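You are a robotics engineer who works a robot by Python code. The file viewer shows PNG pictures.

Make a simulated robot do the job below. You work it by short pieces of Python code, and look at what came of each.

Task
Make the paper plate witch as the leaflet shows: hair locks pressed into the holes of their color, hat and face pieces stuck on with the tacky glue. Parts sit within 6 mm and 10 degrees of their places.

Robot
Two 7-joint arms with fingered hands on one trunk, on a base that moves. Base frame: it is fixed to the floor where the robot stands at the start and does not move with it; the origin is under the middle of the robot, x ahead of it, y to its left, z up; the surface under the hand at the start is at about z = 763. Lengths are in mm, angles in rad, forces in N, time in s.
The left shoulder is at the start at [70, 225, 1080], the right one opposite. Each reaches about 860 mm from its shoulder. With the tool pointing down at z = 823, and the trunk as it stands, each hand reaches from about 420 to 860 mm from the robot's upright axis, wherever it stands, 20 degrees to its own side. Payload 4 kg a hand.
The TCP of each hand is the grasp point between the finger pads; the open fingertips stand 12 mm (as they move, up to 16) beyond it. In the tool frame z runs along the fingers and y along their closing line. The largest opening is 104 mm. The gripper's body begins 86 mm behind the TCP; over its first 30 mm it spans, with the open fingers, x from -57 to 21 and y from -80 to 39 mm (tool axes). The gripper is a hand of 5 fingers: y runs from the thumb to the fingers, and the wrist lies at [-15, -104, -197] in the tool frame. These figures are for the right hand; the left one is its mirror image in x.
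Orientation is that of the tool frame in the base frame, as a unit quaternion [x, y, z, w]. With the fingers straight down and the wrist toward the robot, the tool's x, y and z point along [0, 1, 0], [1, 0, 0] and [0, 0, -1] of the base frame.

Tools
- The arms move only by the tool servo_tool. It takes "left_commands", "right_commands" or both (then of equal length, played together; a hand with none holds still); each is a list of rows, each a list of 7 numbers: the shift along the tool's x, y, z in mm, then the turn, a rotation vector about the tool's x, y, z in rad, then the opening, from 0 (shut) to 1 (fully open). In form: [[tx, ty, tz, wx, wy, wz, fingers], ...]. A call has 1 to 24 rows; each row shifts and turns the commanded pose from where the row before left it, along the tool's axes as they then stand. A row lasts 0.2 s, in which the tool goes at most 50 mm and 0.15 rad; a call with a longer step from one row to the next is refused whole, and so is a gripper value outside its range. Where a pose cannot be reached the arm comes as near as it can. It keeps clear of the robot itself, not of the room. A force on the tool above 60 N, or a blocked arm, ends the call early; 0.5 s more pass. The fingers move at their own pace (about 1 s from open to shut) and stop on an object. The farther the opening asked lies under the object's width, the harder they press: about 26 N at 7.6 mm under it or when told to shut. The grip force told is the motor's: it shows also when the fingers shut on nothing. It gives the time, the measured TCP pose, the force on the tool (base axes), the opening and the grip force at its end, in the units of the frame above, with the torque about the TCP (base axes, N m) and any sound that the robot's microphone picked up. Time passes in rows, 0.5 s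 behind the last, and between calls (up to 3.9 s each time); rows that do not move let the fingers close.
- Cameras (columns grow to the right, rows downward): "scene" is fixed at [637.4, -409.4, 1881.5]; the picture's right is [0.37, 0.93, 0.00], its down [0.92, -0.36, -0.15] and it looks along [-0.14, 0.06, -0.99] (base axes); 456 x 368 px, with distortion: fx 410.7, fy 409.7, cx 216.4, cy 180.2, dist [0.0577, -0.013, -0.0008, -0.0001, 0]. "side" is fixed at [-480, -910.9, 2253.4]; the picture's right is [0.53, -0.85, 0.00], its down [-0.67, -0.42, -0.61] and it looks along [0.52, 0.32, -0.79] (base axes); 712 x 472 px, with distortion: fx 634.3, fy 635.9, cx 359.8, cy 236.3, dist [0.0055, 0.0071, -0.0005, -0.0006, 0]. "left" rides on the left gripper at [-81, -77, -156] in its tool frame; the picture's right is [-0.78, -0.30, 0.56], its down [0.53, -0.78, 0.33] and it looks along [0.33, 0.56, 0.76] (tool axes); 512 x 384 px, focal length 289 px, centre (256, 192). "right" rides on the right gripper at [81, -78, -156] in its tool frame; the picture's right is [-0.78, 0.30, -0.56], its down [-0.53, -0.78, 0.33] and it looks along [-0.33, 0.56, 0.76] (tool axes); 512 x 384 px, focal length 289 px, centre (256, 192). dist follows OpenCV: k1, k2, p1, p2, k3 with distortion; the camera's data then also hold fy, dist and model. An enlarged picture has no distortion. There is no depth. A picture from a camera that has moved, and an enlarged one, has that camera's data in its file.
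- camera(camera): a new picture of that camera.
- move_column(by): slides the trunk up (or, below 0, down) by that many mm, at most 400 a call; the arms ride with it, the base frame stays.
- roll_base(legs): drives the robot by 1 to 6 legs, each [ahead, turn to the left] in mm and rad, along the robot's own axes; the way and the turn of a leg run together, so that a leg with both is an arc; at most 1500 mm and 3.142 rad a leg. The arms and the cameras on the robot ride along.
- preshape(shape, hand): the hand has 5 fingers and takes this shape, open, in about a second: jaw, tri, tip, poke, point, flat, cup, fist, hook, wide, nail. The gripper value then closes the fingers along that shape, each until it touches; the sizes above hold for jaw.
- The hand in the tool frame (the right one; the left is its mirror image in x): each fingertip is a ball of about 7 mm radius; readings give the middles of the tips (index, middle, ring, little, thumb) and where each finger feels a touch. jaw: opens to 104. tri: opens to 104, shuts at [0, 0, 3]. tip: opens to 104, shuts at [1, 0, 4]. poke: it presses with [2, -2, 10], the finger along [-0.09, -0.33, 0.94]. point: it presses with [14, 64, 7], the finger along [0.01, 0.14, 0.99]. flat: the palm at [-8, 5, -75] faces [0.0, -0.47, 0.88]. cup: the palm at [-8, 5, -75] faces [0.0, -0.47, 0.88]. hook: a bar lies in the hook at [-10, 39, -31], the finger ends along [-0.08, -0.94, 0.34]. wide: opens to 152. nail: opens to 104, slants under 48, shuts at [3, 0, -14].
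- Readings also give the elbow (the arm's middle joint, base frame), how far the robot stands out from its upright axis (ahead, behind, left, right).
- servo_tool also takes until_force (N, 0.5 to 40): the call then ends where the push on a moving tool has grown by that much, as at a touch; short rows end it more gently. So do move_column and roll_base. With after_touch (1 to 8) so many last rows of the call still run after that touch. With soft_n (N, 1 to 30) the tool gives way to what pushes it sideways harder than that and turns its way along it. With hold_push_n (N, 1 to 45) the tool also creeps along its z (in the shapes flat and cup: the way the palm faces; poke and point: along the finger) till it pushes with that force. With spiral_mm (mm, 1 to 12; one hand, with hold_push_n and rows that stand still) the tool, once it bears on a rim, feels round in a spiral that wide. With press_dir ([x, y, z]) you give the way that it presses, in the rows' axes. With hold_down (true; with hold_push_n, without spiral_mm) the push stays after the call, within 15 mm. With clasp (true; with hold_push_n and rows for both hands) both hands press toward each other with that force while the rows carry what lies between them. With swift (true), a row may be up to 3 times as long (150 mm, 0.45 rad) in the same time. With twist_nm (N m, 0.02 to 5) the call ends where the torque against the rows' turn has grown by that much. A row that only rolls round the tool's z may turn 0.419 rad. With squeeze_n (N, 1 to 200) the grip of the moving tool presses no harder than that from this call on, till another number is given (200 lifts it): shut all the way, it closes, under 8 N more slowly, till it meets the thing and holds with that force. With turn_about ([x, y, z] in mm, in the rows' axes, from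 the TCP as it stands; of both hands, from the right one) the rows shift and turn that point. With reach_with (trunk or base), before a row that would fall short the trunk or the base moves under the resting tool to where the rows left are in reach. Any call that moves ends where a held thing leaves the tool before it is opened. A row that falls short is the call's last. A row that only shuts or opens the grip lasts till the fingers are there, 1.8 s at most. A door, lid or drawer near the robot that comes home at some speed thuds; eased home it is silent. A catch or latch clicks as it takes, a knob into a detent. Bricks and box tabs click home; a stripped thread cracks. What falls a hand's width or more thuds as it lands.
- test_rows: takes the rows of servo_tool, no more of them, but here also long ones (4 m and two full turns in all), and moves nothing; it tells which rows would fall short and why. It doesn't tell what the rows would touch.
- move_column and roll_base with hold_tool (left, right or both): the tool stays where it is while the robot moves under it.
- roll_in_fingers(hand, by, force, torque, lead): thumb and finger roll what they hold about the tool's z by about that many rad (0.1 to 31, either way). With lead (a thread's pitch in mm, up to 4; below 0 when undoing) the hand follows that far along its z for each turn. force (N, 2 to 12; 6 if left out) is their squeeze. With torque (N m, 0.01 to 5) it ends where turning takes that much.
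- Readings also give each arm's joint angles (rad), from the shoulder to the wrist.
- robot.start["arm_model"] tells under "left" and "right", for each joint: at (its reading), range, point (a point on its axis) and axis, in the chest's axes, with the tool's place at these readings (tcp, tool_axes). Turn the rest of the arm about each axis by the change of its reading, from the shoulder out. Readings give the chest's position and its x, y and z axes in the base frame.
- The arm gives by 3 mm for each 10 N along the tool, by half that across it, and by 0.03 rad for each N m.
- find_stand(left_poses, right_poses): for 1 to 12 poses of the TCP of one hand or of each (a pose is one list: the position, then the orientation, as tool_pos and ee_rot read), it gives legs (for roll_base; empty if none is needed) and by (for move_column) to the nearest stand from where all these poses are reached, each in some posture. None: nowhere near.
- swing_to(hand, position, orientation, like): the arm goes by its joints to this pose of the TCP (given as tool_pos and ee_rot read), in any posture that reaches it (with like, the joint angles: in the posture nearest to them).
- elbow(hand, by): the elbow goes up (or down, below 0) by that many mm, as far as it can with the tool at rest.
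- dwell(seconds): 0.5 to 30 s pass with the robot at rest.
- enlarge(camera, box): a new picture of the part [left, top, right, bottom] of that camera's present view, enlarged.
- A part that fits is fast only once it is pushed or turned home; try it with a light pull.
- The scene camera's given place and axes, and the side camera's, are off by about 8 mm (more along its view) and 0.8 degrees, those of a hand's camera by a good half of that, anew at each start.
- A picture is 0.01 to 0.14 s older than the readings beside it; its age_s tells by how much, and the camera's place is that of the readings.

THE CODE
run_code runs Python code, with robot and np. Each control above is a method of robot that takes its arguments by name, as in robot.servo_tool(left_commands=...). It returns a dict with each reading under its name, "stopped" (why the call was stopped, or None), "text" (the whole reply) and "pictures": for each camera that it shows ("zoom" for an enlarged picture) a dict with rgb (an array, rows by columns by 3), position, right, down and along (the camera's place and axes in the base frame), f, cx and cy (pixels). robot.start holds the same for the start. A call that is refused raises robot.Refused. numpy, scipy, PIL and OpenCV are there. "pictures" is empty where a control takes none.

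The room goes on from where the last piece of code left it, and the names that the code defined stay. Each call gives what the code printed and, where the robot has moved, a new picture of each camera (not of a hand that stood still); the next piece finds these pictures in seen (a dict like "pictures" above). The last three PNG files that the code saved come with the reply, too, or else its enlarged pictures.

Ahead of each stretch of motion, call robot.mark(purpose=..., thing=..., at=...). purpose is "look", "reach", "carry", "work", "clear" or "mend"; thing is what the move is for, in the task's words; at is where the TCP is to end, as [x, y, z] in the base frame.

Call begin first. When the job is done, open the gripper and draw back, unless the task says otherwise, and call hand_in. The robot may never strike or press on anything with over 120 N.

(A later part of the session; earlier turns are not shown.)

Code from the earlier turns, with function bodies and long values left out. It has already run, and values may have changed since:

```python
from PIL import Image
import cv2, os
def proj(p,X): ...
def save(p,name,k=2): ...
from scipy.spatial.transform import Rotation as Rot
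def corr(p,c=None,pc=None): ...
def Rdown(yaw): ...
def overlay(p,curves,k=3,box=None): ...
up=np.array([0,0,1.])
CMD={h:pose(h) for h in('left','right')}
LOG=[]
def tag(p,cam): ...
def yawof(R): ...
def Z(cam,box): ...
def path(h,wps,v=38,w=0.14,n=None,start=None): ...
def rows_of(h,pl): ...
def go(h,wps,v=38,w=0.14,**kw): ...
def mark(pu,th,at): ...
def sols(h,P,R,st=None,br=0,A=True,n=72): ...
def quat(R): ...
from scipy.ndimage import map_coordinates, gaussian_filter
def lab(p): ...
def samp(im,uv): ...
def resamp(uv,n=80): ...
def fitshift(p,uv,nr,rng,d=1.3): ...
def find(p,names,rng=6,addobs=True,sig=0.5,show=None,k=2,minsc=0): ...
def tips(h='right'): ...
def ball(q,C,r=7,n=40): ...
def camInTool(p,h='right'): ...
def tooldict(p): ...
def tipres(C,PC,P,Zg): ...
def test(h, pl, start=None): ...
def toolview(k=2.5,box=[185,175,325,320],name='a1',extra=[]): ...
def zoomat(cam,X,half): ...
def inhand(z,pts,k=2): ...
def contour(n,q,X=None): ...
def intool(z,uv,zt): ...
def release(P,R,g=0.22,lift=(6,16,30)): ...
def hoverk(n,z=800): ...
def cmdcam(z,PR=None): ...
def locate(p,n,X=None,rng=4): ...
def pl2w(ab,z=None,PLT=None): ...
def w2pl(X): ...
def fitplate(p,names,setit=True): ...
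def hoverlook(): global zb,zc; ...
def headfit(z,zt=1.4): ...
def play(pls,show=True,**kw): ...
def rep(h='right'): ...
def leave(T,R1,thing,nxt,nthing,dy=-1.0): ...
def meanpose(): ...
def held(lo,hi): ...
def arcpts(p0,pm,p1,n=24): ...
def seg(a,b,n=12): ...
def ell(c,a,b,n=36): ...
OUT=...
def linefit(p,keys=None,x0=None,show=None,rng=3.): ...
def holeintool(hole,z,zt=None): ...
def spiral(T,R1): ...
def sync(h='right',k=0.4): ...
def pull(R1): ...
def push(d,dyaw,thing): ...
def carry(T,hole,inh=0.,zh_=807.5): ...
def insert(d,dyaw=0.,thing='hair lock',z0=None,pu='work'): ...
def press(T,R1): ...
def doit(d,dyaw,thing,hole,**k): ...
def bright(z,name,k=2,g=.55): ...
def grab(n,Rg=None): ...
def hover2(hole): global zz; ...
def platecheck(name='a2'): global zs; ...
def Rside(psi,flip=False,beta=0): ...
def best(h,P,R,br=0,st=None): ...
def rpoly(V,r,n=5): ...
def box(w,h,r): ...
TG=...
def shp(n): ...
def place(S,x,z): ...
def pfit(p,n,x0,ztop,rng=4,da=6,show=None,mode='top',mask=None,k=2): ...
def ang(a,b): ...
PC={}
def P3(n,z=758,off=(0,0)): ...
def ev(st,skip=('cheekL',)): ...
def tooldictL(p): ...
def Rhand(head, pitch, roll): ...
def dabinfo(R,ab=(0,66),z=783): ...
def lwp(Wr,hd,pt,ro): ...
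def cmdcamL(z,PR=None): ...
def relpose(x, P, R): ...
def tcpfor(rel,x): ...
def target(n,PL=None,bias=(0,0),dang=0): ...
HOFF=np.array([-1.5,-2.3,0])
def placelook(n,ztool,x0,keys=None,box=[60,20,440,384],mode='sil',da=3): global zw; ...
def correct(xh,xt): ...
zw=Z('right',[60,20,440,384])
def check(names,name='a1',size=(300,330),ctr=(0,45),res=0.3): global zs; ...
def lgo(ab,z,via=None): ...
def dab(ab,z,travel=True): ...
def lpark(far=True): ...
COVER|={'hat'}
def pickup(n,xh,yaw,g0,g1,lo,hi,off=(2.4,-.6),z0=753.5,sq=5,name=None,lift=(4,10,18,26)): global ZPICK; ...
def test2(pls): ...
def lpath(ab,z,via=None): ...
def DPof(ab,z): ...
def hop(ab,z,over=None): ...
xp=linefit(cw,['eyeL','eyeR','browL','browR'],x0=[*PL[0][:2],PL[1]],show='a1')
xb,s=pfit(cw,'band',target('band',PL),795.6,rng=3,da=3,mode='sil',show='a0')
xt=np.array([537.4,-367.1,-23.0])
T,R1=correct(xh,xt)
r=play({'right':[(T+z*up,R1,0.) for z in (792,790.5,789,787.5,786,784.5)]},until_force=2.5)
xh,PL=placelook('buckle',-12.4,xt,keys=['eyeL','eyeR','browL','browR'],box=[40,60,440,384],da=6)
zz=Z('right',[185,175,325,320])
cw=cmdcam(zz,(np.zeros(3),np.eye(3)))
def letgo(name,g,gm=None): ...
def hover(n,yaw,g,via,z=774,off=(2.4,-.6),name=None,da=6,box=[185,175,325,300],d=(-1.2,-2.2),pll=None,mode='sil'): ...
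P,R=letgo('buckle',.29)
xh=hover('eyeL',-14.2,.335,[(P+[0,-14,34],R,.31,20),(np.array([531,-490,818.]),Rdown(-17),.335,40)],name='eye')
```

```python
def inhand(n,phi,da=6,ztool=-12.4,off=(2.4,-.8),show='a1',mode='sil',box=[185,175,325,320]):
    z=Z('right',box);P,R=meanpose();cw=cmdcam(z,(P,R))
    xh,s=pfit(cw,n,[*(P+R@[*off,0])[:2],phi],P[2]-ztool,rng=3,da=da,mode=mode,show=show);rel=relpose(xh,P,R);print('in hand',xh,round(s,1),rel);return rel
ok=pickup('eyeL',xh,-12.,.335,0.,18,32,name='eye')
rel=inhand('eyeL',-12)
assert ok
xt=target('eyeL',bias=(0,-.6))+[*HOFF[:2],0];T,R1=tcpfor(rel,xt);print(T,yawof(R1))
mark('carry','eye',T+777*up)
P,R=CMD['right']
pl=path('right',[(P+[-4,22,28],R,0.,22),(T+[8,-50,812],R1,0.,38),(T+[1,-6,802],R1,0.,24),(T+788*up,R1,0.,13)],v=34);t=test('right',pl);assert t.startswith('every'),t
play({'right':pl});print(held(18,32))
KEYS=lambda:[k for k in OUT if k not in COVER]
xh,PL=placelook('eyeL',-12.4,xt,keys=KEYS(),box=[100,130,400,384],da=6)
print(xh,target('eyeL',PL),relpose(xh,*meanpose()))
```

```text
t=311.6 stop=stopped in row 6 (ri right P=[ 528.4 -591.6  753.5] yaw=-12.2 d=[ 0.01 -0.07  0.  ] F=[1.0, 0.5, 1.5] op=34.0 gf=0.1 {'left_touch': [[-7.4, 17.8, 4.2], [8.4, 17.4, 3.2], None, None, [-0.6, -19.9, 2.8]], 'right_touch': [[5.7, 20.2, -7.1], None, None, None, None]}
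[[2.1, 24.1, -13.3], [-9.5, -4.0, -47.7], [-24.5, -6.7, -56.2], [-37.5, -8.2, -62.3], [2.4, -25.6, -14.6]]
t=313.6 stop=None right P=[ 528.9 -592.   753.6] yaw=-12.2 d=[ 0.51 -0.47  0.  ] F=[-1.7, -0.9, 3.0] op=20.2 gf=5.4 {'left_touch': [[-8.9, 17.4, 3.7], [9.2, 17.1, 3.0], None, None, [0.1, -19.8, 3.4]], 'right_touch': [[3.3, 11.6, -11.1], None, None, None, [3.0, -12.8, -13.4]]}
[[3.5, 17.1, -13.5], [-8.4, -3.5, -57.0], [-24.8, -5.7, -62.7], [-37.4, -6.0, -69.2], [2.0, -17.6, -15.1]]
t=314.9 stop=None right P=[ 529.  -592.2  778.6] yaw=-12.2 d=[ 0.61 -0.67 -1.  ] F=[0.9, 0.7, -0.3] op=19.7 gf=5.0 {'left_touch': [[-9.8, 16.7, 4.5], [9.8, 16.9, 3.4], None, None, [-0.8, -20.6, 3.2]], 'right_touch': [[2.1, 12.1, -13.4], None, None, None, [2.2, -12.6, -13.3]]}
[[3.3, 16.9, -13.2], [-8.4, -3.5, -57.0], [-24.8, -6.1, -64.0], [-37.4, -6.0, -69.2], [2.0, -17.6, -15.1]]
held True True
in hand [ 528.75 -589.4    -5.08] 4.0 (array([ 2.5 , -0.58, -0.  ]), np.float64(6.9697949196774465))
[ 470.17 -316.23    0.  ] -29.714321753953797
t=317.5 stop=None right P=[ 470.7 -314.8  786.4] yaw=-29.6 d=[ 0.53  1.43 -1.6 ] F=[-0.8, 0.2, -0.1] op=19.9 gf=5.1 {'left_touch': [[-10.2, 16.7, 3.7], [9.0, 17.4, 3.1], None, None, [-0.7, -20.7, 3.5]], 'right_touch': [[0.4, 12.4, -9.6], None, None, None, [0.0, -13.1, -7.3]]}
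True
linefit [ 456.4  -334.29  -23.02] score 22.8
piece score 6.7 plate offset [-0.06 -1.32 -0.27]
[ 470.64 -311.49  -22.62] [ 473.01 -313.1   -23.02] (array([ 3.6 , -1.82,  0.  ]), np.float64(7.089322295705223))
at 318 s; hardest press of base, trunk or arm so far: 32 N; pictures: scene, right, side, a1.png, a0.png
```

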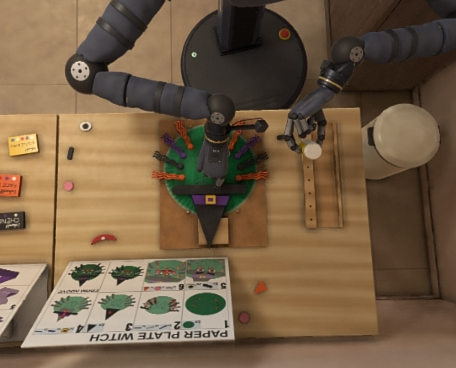

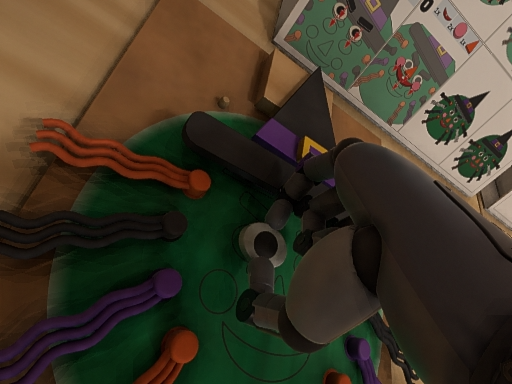

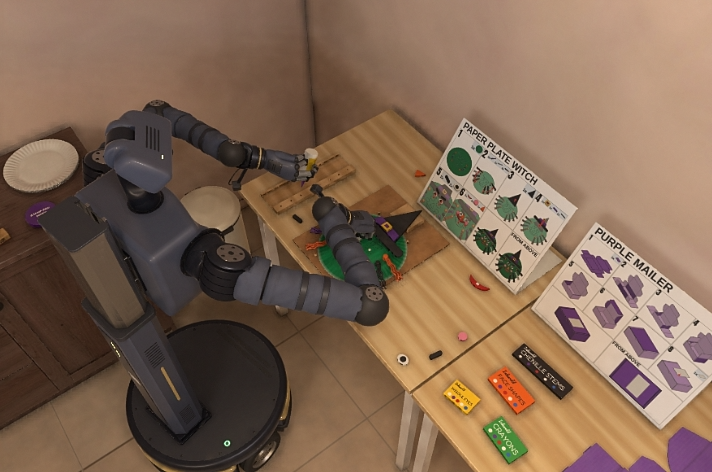

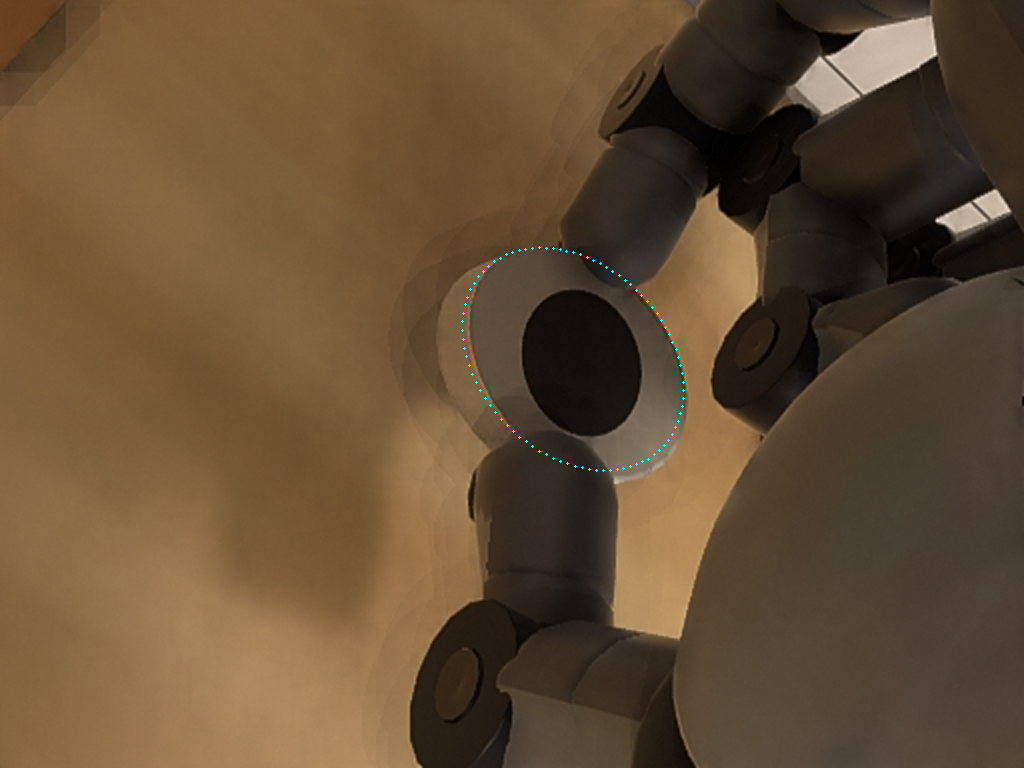

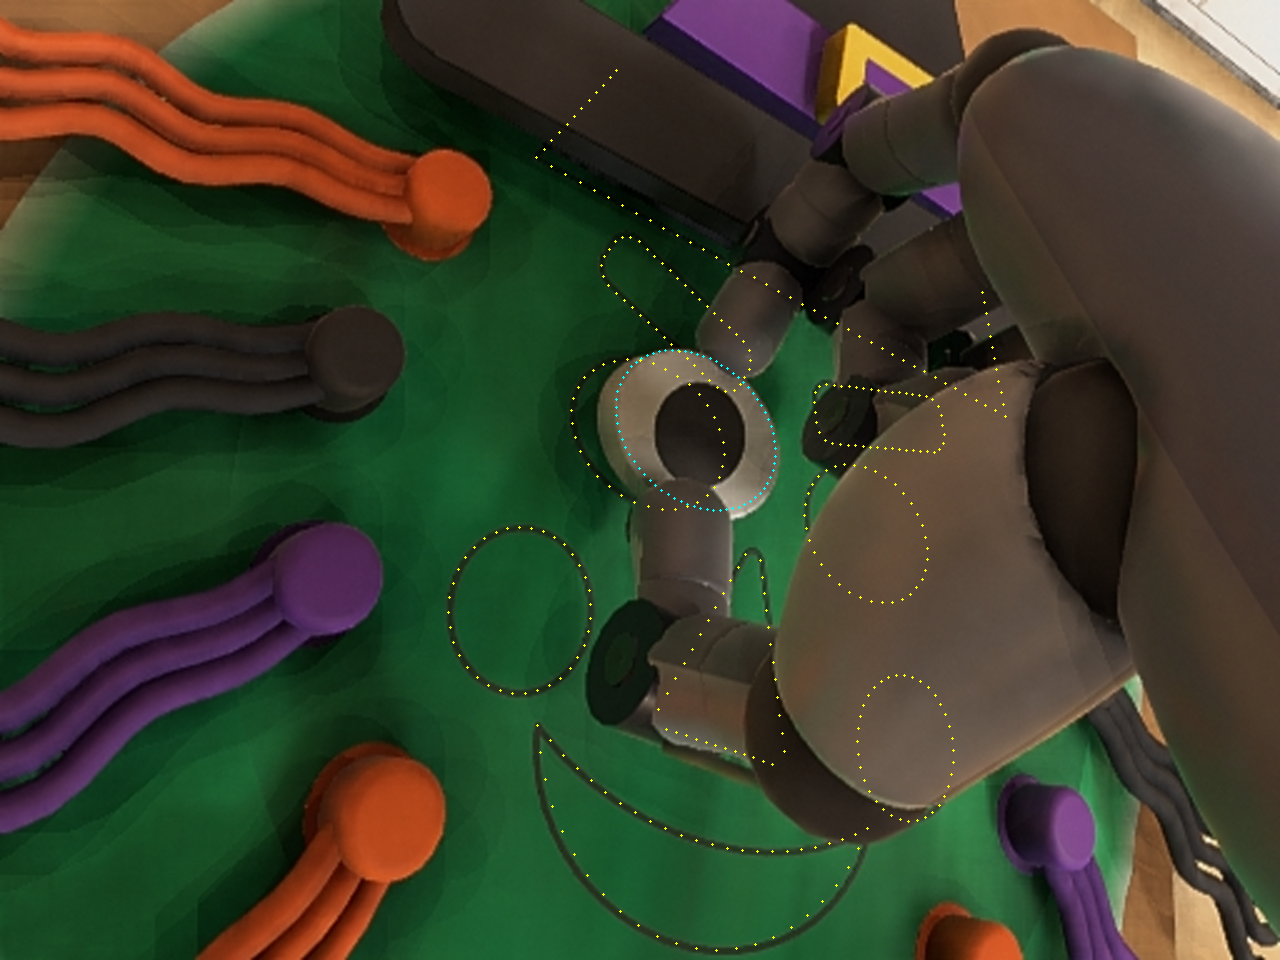

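```python
ze=Z('right',[228,212,308,272]);save(ze,'a0',2);print(ze['rgb'].shape,shp('eyeL').max(0),shp('eyeL').min(0),np.abs(OUT['eyeL']-TG['eyeL'][0]).max(0))
```

```text
(384, 512, 3) [16.  12.5] [-16.  -12.5] [16.1 12.6]
at 318 s; hardest press of base, trunk or arm so far: 32 N; pictures: a0.png
```

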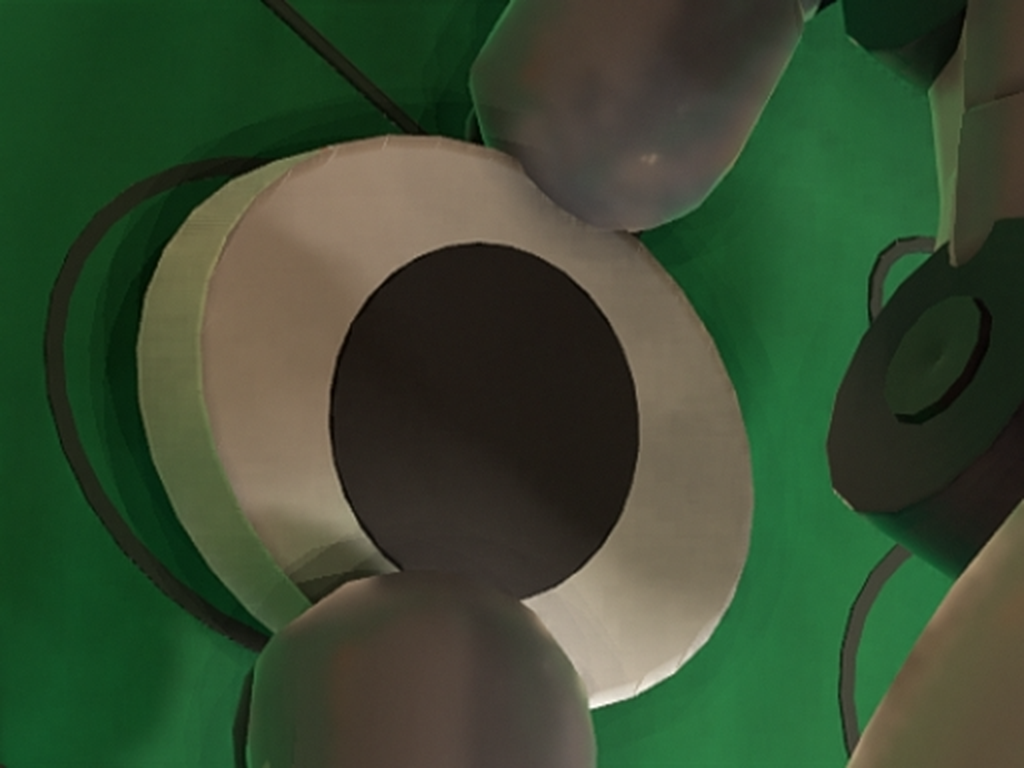

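```python
from scipy.optimize import least_squares
def posefit(z,groups,x0,fixz=None,extra=[],PR=None,show='a0'):
    """groups: list of (pts in 2x picture, fn(extra)->Nx3 outline in piece frame (a,b,up; 0=top))"""
    P,R=PR or meanpose();cw=cmdcam(z,(P,R));q=corr(cw)
    def W(x,S):
        c,s=np.cos(np.radians(x[2])),np.sin(np.radians(x[2]));M=np.array([[s,c,0],[-c,s,0],[0,0,1]])@Rot.from_rotvec(np.radians([x[4],x[5],0])).as_matrix()
        return S@M.T+[x[0],x[1],x[3]]
    def res(x):
        o=[]
        for pts,fn in groups:
            uv=proj(q,W(x,fn(x[6:])));p=(np.array(pts,float)+.5)/2-.5;a=uv;b=np.roll(uv,-1,0);d=b-a
            t=np.clip(((p[:,None]-a)*d).sum(-1)/(d*d).sum(-1),0,1);o+=list(np.linalg.norm(p[:,None]-a-t[...,None]*d,axis=-1).min(1))
        return np.r_[o,(x[3]-x0[3])*(fixz or .5)]
    o=least_squares(res,np.r_[x0,extra],x_scale=1.,diff_step=None);x=o.x
    if show: Image.fromarray(overlay(cw,[(W(x,fn(x[6:])),(0,255,255)) for _,fn in groups],2)).save(show+'.png')
    print('pose',x,'rms',np.sqrt((o.fun**2).mean()).round(2),'rel',relpose(x[:3],P,R),'top z in tool',round(P[2]-x[3],1));return x
th=np.linspace(0,2*np.pi,120,endpoint=False);ell=lambda a,b,z:np.c_[a*np.cos(th),b*np.sin(th),np.full(120,z)]
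top=[(300,160),(340,143),(400,135),(450,139),(490,148),(640,238),(690,298),(728,370),(748,440),(753,510),(745,580),(720,632),(680,668),(640,692),(260,192),(225,238),(204,295),(200,370),(212,445),(240,515),(280,572)]
bot=[(230,182),(185,220),(152,280),(138,350),(143,420),(170,500),(212,570),(260,628)]
pup=[(480,243),(420,258),(365,298),(337,360),(331,420),(342,490),(380,550),(540,595),(590,562),(625,510),(639,430),(628,350),(595,290),(545,254)]
P,R=meanpose()
x=posefit(ze,[(top,lambda e:ell(16,12.5,0)),(bot,lambda e:ell(16,12.5,-6)),(pup,lambda e:ell(e[0],e[0],e[1]))],[470.6,-312,-28,P[2]+12.4,0,0],extra=[8.,0.3])
_=robot.camera(camera='right')
```

```text
pose [ 469.11 -309.78  -31.61  802.34    8.61   -0.38    8.5     0.27] rms 1.06 rel (array([ 4.32, -4.  ,  0.  ]), np.float64(-1.89915577093889)) top z in tool -15.1
at 318 s; hardest press of base, trunk or arm so far: 32 N; pictures: a0.png
```

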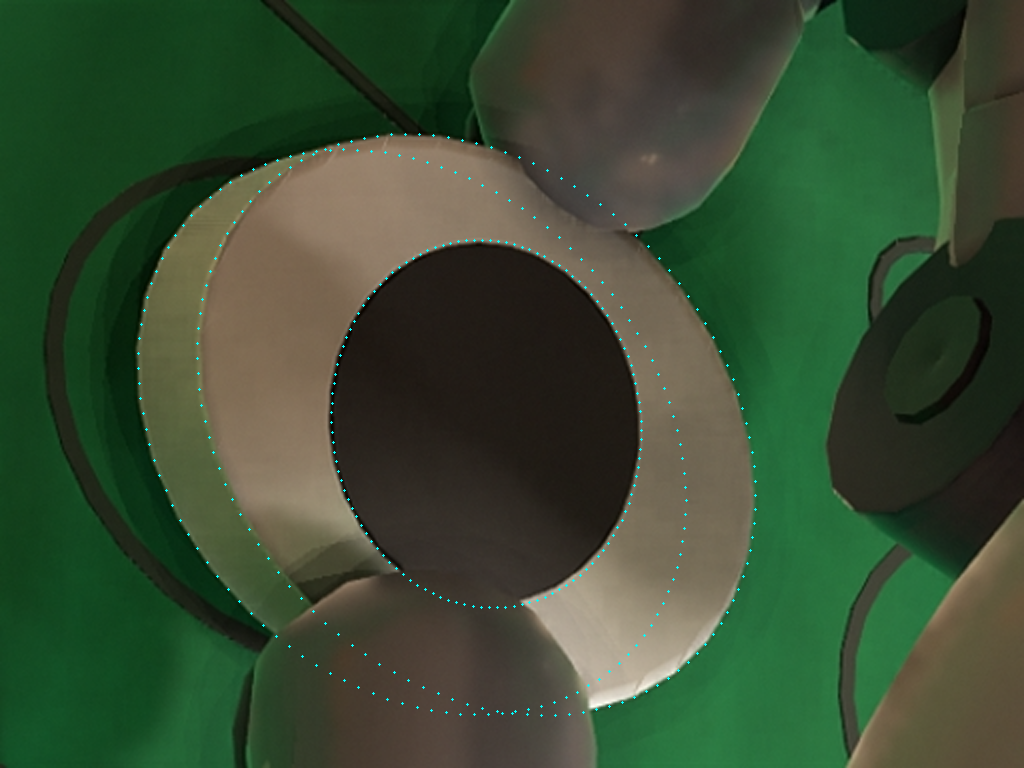

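```python
P,R=meanpose();xh=np.r_[(P+R@[2.4,-1.1,0])[:2],yawof(R)-1.5]
xt=target('eyeL',PL,bias=(0,-.6));T,R1=correct(xh,xt);print(T,yawof(R1))
play({'right':path('right',[(T+783.5*up,R1,0.,3)],w=.08)},show=False)
r=play({'right':[(T+z*up,R1,0.) for z in (781,779.5,778,776.5,775,773.5,772)]},until_force=2.5);print(r['right_fingertips'])
xh,PL=placelook('eyeL',-11.8,xt,keys=KEYS(),box=[100,130,400,384],da=6)
print(xh,target('eyeL',PL),relpose(xh,*meanpose()))
ze=Z('right',[228,212,308,272]);save(ze,'a1',2)
```

```text
[ 472.34 -316.21    0.  ] -21.515559300737856
t=319.3 stop=stopped in row 3 (ri right P=[ 471.7 -314.7  780.8] yaw=-21.9 d=[-0.64  1.51  0.  ] F=[-0.1, 1.5, 0.6] op=20.4 gf=4.9 {'left_touch': [[-9.3, 16.9, 4.5], [9.1, 16.9, 2.3], None, None, [-1.2, -19.5, 2.6]], 'right_touch': [[0.7, 12.1, -9.4], None, None, None, [0.8, -12.2, -7.6]]}
[[3.2, 16.6, -14.2], [-8.4, -3.5, -57.0], [-25.6, -4.0, -63.9], [-37.2, -6.4, -69.4], [2.1, -18.8, -15.6]]
linefit [ 457.43 -333.95  -22.78] score 23.7
piece score 7.1 plate offset [ 0.97 -0.98 -0.04]
[ 471.5 -313.6  -29.7] [ 473.96 -312.69  -22.78] (array([ 1.54, -1.17,  0.  ]), np.float64(-8.184951950991199))
at 319 s; hardest press of base, trunk or arm so far: 32 N; pictures: scene, right, side, a0.png, a1.png
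```

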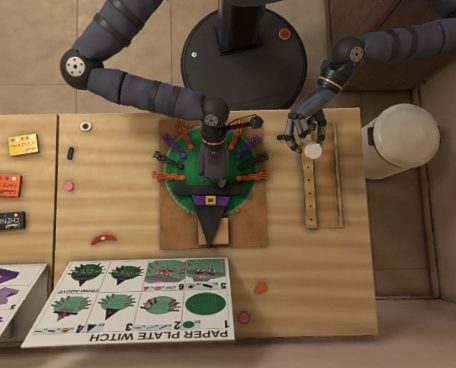

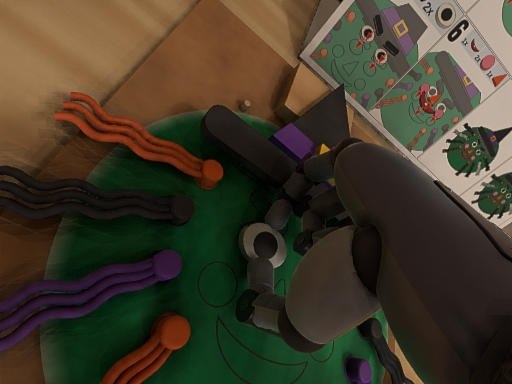

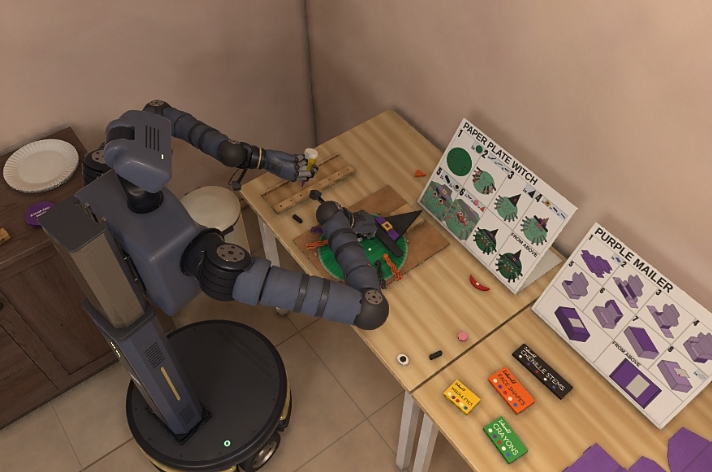

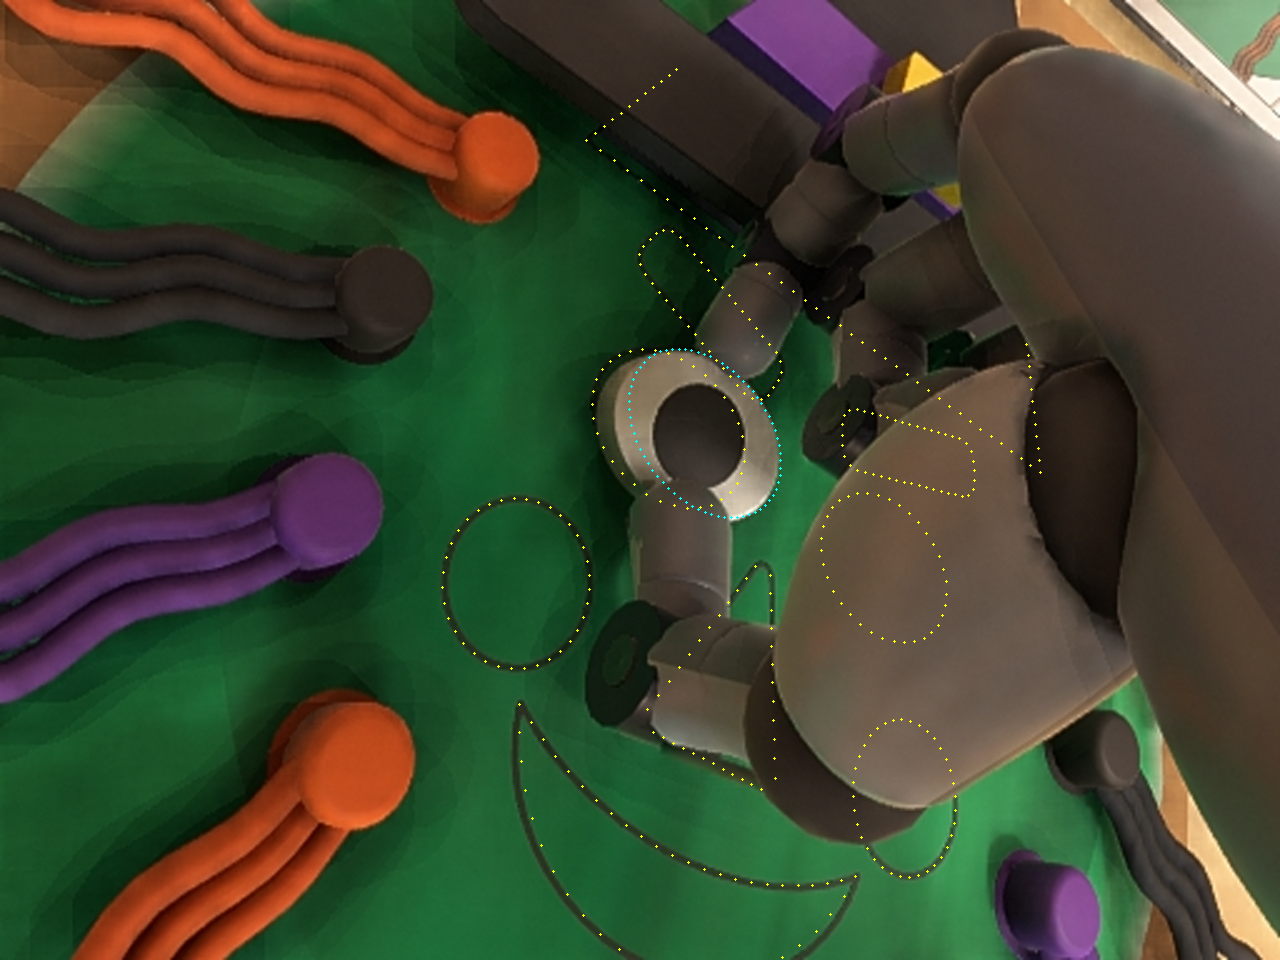

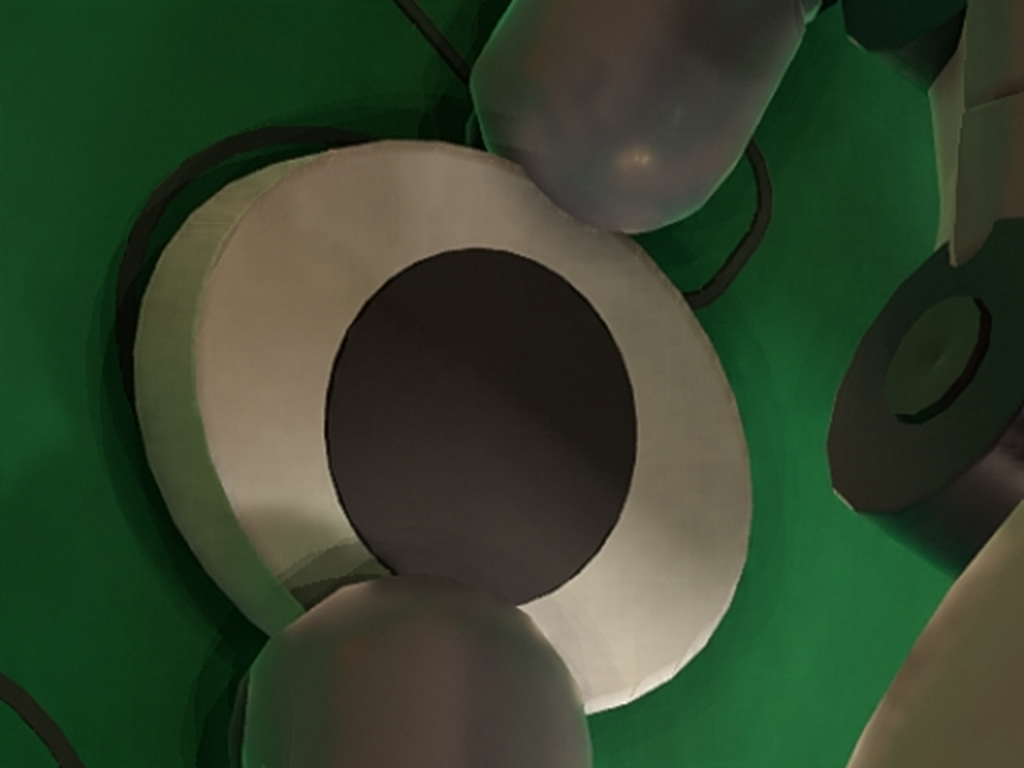

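```python
P,R=letgo('eye',.31,.25)
COVER|={'eyeL'}
xh=hover('eyeR',-9.7,.335,[(P+[-6,-12,36],R,.32,20),(np.array([330,-480,820.]),Rdown(-15),.335,44)],name='eye')
check(['eyeL'],size=(200,200),ctr=(0,10),res=.2)
```

```text
t=324.5 stop=None right P=[ 209.3 -611.7  772.4] yaw=-9.8 d=[-0.4   2.18 -1.6 ] F=[-0.1, -0.6, 0.4] op=35.3 gf=0.0 {'left_touch': [[-9.3, 16.3, 3.8], [9.2, 17.2, 3.3], None, None, [0.1, -20.0, 2.6]]}
[[1.7, 24.1, -14.2], [-8.8, -3.0, -47.3], [-24.8, -7.3, -56.1], [-37.5, -8.0, -62.2], [1.4, -24.6, -15.3]]
[ 210.35 -609.27  -15.5 ] 6.3 [-0.36 -0.06 -5.78] (array([3.61, 0.24, 0.  ]), np.float64(-5.797197161091892))
linefit [ 461.56 -329.88  -25.06] score 34.7
eyeL off [ 1.48 -4.64] angle -4.7 score 12.7
at 324 s; hardest press of base, trunk or arm so far: 32 N; pictures: scene, right, side, a0.png, a1.png
```

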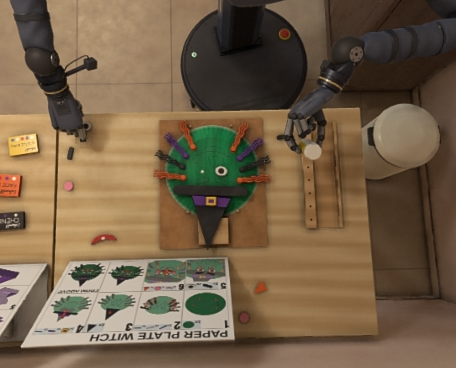

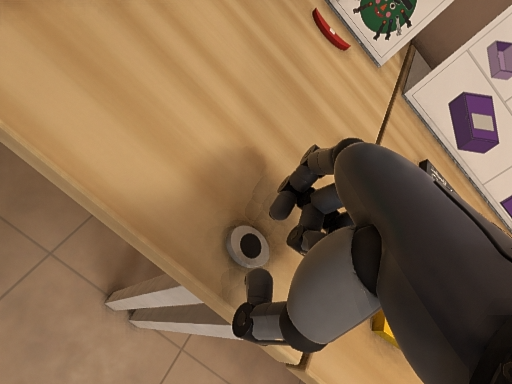

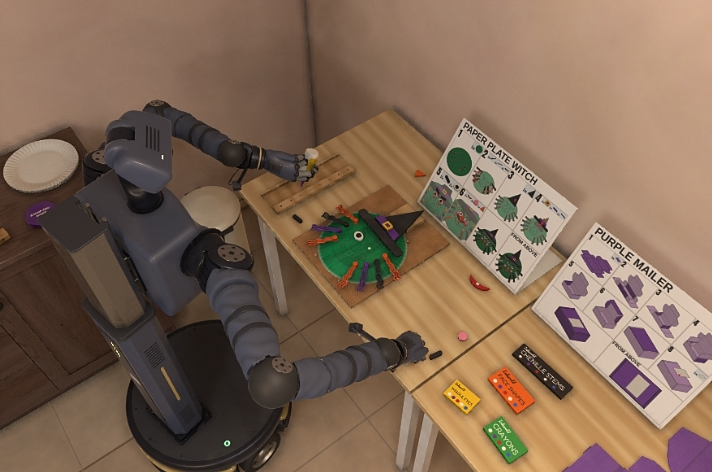

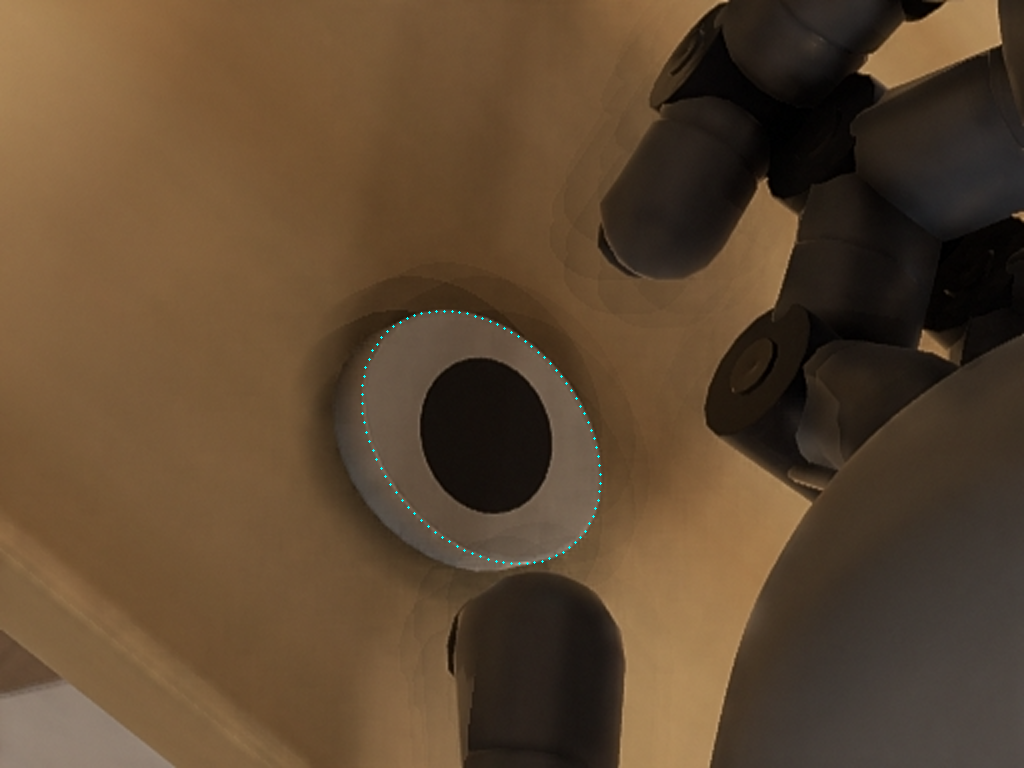

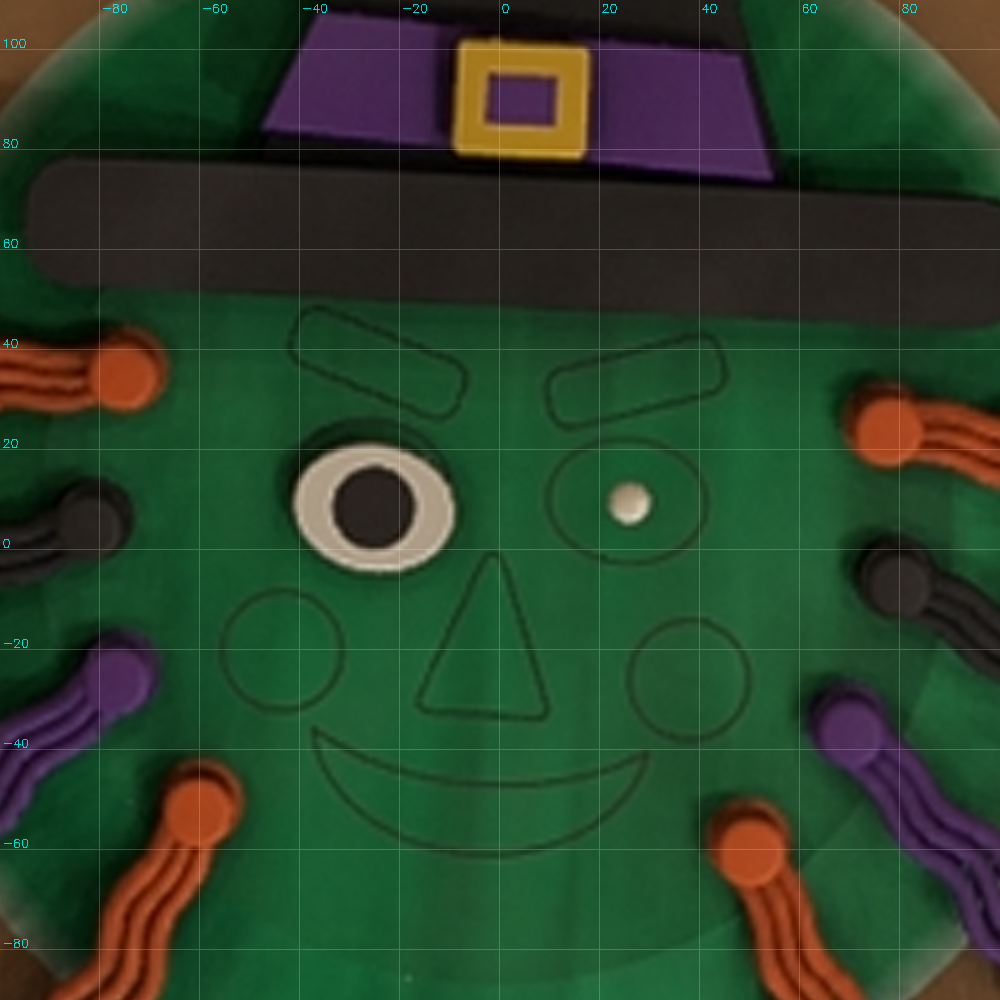

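```python
for r in LOG[-4:]:
    print(r['time'],r['right_tool_pos'],r['right_ft_force'],r.get('right_ft_torque'),r['right_opening'],r.get('right_touch'),r['right_fingertips'],[ (k,r[k]) for k in r if 'heard' in k or 'sound' in k])
print(LOG[-2]['text'])
check(['hat','brim','band','buckle','eyeL'],name='a1')
zs=zoomat('scene',pl2w((-26,7),786),16);save(zs,'a0',2)
```

```text
318.2 [472.4, -315.0, 782.5] [0.0, 0.3, 0.7] None 19.9 [[0.2, 11.4, -9.2], None, None, None, [1.1, -13.3, -7.7]] [[3.2, 16.6, -14.2], [-8.4, -3.5, -57.0], [-25.6, -4.0, -63.9], [-37.2, -6.4, -69.4], [2.0, -17.6, -15.1]] []
319.3 [471.7, -314.7, 780.8] [-0.1, 1.5, 0.6] None 20.4 [[0.7, 12.1, -9.4], None, None, None, [0.8, -12.2, -7.6]] [[3.2, 16.6, -14.2], [-8.4, -3.5, -57.0], [-25.6, -4.0, -63.9], [-37.2, -6.4, -69.4], [2.1, -18.8, -15.6]] []
321.2 [472.4, -314.9, 789.9] [0.7, -0.7, -0.7] None 34.4 None [[1.8, 25.3, -12.9], [-8.8, -3.0, -47.3], [-24.8, -5.9, -56.3], [-36.5, -6.6, -62.7], [1.4, -24.6, -15.3]] []
324.5 [209.3, -611.7, 772.4] [-0.1, -0.6, 0.4] None 35.3 None [[1.7, 24.1, -14.2], [-8.8, -3.0, -47.3], [-24.8, -7.3, -56.1], [-37.5, -8.0, -62.2], [1.4, -24.6, -15.3]] []
time: 321.2
left_tool_pos: [521.4, -110.3, 929.3]
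left_ee_rot: [0.834, -0.101, 0.541, 0.05]
left_ft_force: [0.3, 0.3, -0.8]
left_torque: [-0.01, -0.01, 0.01]
left_opening: 30.7
left_grasp_force: 12.2
left_shape: tri
left_fingertips: [[-9.5, 22.4, 3.3], [8.8, 22.3, 3.0], [24.9, -4.7, -65.8], [36.5, -6.3, -71.2], [-1.1, -25.7, 3.2]]
left_touch: [[-9.5, 17.7, 3.6], [9.1, 17.7, 3.2], -, -, [-0.9, -20.0, 3.1]]
left_joint angles: [1.234, 0.597, -1.407, 2.22, 0.312, -0.955, -0.218]
left_elbow: [405.6, 337.5, 985.6]
right_tool_pos: [472.4, -314.9, 789.9]
right_ee_rot: [0.828, 0.56, -0.002, 0.0]
right_ft_force: [0.7, -0.7, -0.7]
right_torque: [-0.04, -0.01, -0.01]
right_opening: 34.4
right_grasp_force: 0.1
right_shape: nail
right_fingertips: [[1.8, 25.3, -12.9], [-8.8, -3.0, -47.3], [-24.8, -5.9, -56.3], [-36.5, -6.6, -62.7], [1.4, -24.6, -15.3]]
right_joint angles: [1.121, 1.019, -1.356, 2.138, 0.653, -1.405, 1.377]
right_elbow: [172.3, -528.5, 1000.7]
right joints allow a turn about the tool's z of: [1.745, -4.014]
trunk travel left (down, up): [-574.0, 366.0]
robot x, y, heading: [9.6, -0.1, -0.16]
stands out: [572.0, 270.0, 461.0, 565.0]
chest position: [11.2, -2.1, 1078.4]
chest axes: [[0.9875, -0.1579, -0.0001], [0.1579, 0.9875, 0.0], [0.0001, 0.0, 1.0]]
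hardest press of base, trunk or arm so far: 32 N
stops so far: 1
linefit [ 461.56 -329.86  -25.05] score 34.6
hat off [ 0.6  -0.03] angle -0.2 score 5.2
brim off [ 2.24 -1.06] angle 1.4 score 6.6
band off [-0.98 -0.25] angle -1.3 score 10.2
buckle off [-1.06 -0.75] angle 0.7 score 12.2
eyeL off [ 1.5  -4.63] angle -4.7 score 12.7
at 324 s; hardest press of base, trunk or arm so far: 32 N; pictures: a1.png, a0.png
```

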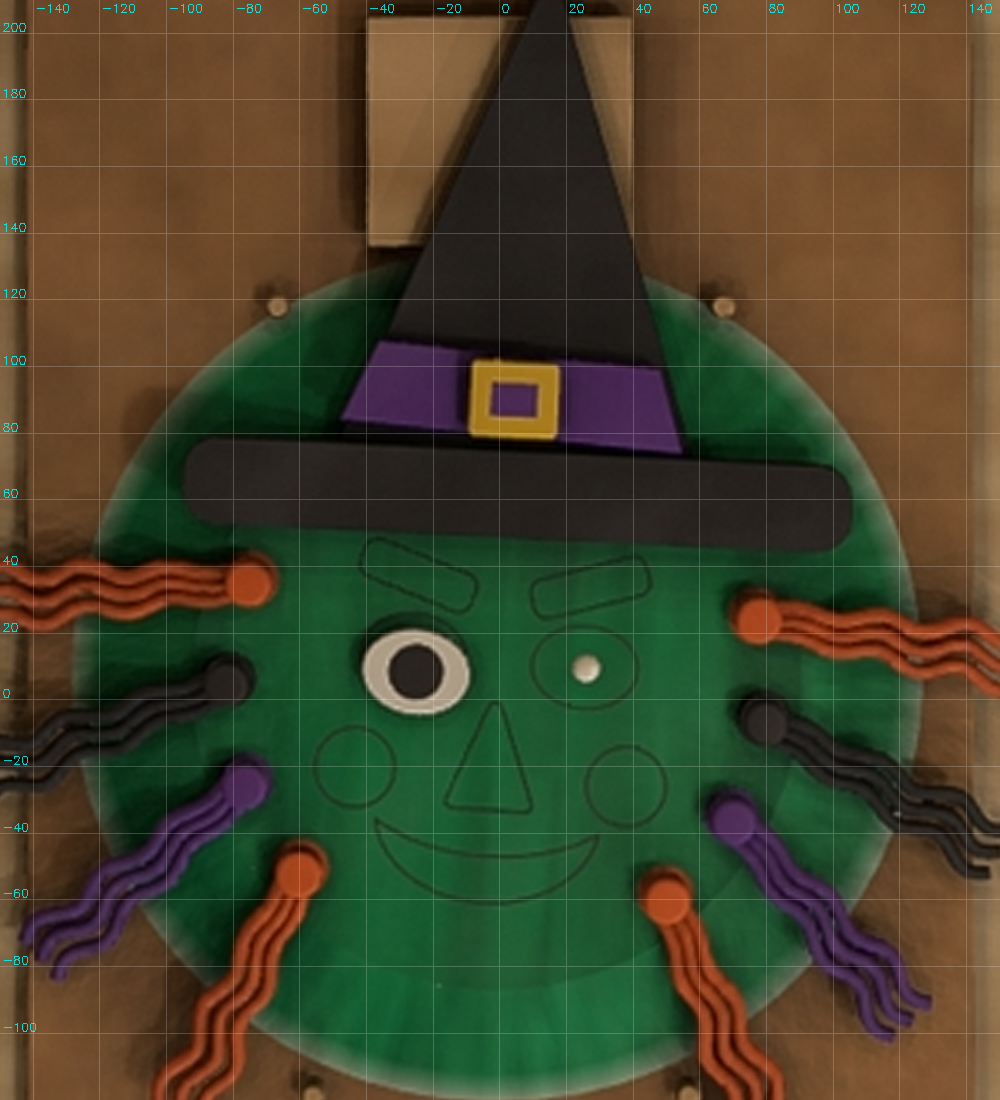

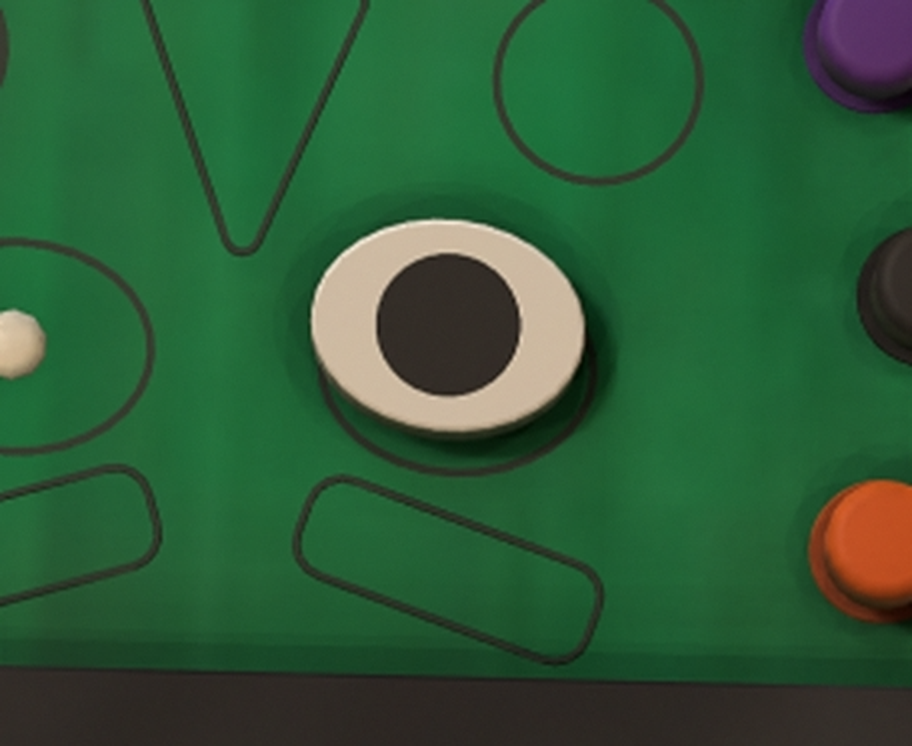

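```python
def outline3(n):
    S=resamp(shp(n),100)[0];return np.c_[S,np.zeros(len(S))]
def autofit(z,n,x0,free=(0,1,2),PR=None,show='a0',cw=None,pupil=False,rngpx=(9,5,3),mask=None,prior=None):
    """x=(x,y,phi,ztop,tilt_a,tilt_b); edge-based robust fit of the silhouette"""
    PR=PR or meanpose();cw=cw or cmdcam(z,PR);q=corr(cw);im=lab(cw);S=outline3(n);Sb=S+[0,0,-6];x=np.array(x0,float);free=list(free)
    def W(x,S):
        c,s=np.cos(np.radians(x[2])),np.sin(np.radians(x[2]));M=np.array([[s,c,0],[-c,s,0],[0,0,1]])@Rot.from_rotvec(np.radians([x[4],x[5],0])).as_matrix()
        return S@M.T+[x[0],x[1],x[3]]
    def nrm(uv):
        tg=np.roll(uv,-1,0)-np.roll(uv,1,0);nr=np.c_[tg[:,1],-tg[:,0]];nr/=np.linalg.norm(nr,axis=1)[:,None]
        area=(uv[:,0]*np.roll(uv[:,1],-1)-uv[:,1]*np.roll(uv[:,0],-1)).sum();return nr*np.sign(area)
    for rp in rngpx:
        ut,ub=proj(q,W(x,S)),proj(q,W(x,Sb));nr=nrm(ut);low=((ub-ut)*nr).sum(1)>0;M=np.where(low[:,None],Sb,S)
        if pupil: Pp=ell(8.3,8.3,.2)[::3];M=np.r_[M,Pp];nr=np.r_[nr,nrm(proj(q,W(x,Pp)))]
        uv=proj(q,W(x,M));ts=np.arange(-rp,rp+.01,.25)
        g=np.stack([np.linalg.norm(samp(im,uv+(t+1)*nr)-samp(im,uv+(t-1)*nr),axis=-1) for t in ts],1)*np.exp(-.5*(ts/(1.2*rp))**2)
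        E=uv+ts[g.argmax(1)][:,None]*nr;ok=g.max(1)>3
        if mask is not None: ok&=map_coordinates(mask,[uv[:,1],uv[:,0]],order=0,cval=0)>0
        def res(v):
            y=x.copy();y[free]=v;r=(((proj(q,W(y,M))-E)*nr).sum(1))[ok]
            return np.r_[r,[(y[i]-x0[i])*w for i,w in (prior or {}).items()]]
        o=least_squares(res,x[free],loss='cauchy',f_scale=1.);x[free]=o.x
    if show:
        I=overlay(cw,[(W(x,M),(0,255,255))],2)
        for u,v in E[ok]: cv2.circle(I,(int(2*u+1),int(2*v+1)),1,(255,0,0),-1)
        Image.fromarray(I).save(show+'.png')
    print('fit',x,'inl',int((np.abs(o.fun)<1.2).sum()),'/',len(o.fun),'rel',relpose(x[:3],*PR),'ztool',round(PR[0][2]-x[3],1));return x
ze=Z('right',[208,216,288,276])
x=autofit(ze,'eyeR',[*xh,767.5,0,0],free=(0,1,2),pupil=True,show=None)
x=autofit(ze,'eyeR',x,free=(0,1,2,3),pupil=True,show='a0')
x6=autofit(ze,'eyeR',x,free=(0,1,2,3,4,5),pupil=True,show=None)
```

```text
fit [ 210.44 -609.47  -16.01  767.5     0.      0.  ] inl 86 / 140 rel (array([3.43, 0.37, 0.  ]), np.float64(-6.309420453315797)) ztool 5.7
fit [ 209.7  -608.39  -14.05  769.24    0.      0.  ] inl 123 / 140 rel (array([ 4.37, -0.55,  0.  ]), np.float64(-4.348373197406248)) ztool 4.0
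fit [ 209.53 -608.18  -13.23  769.69   -0.17    0.86] inl 126 / 140 rel (array([ 4.55, -0.75,  0.  ]), np.float64(-3.531865083844325)) ztool 3.5
at 324 s; hardest press of base, trunk or arm so far: 32 N; pictures: a0.png
```

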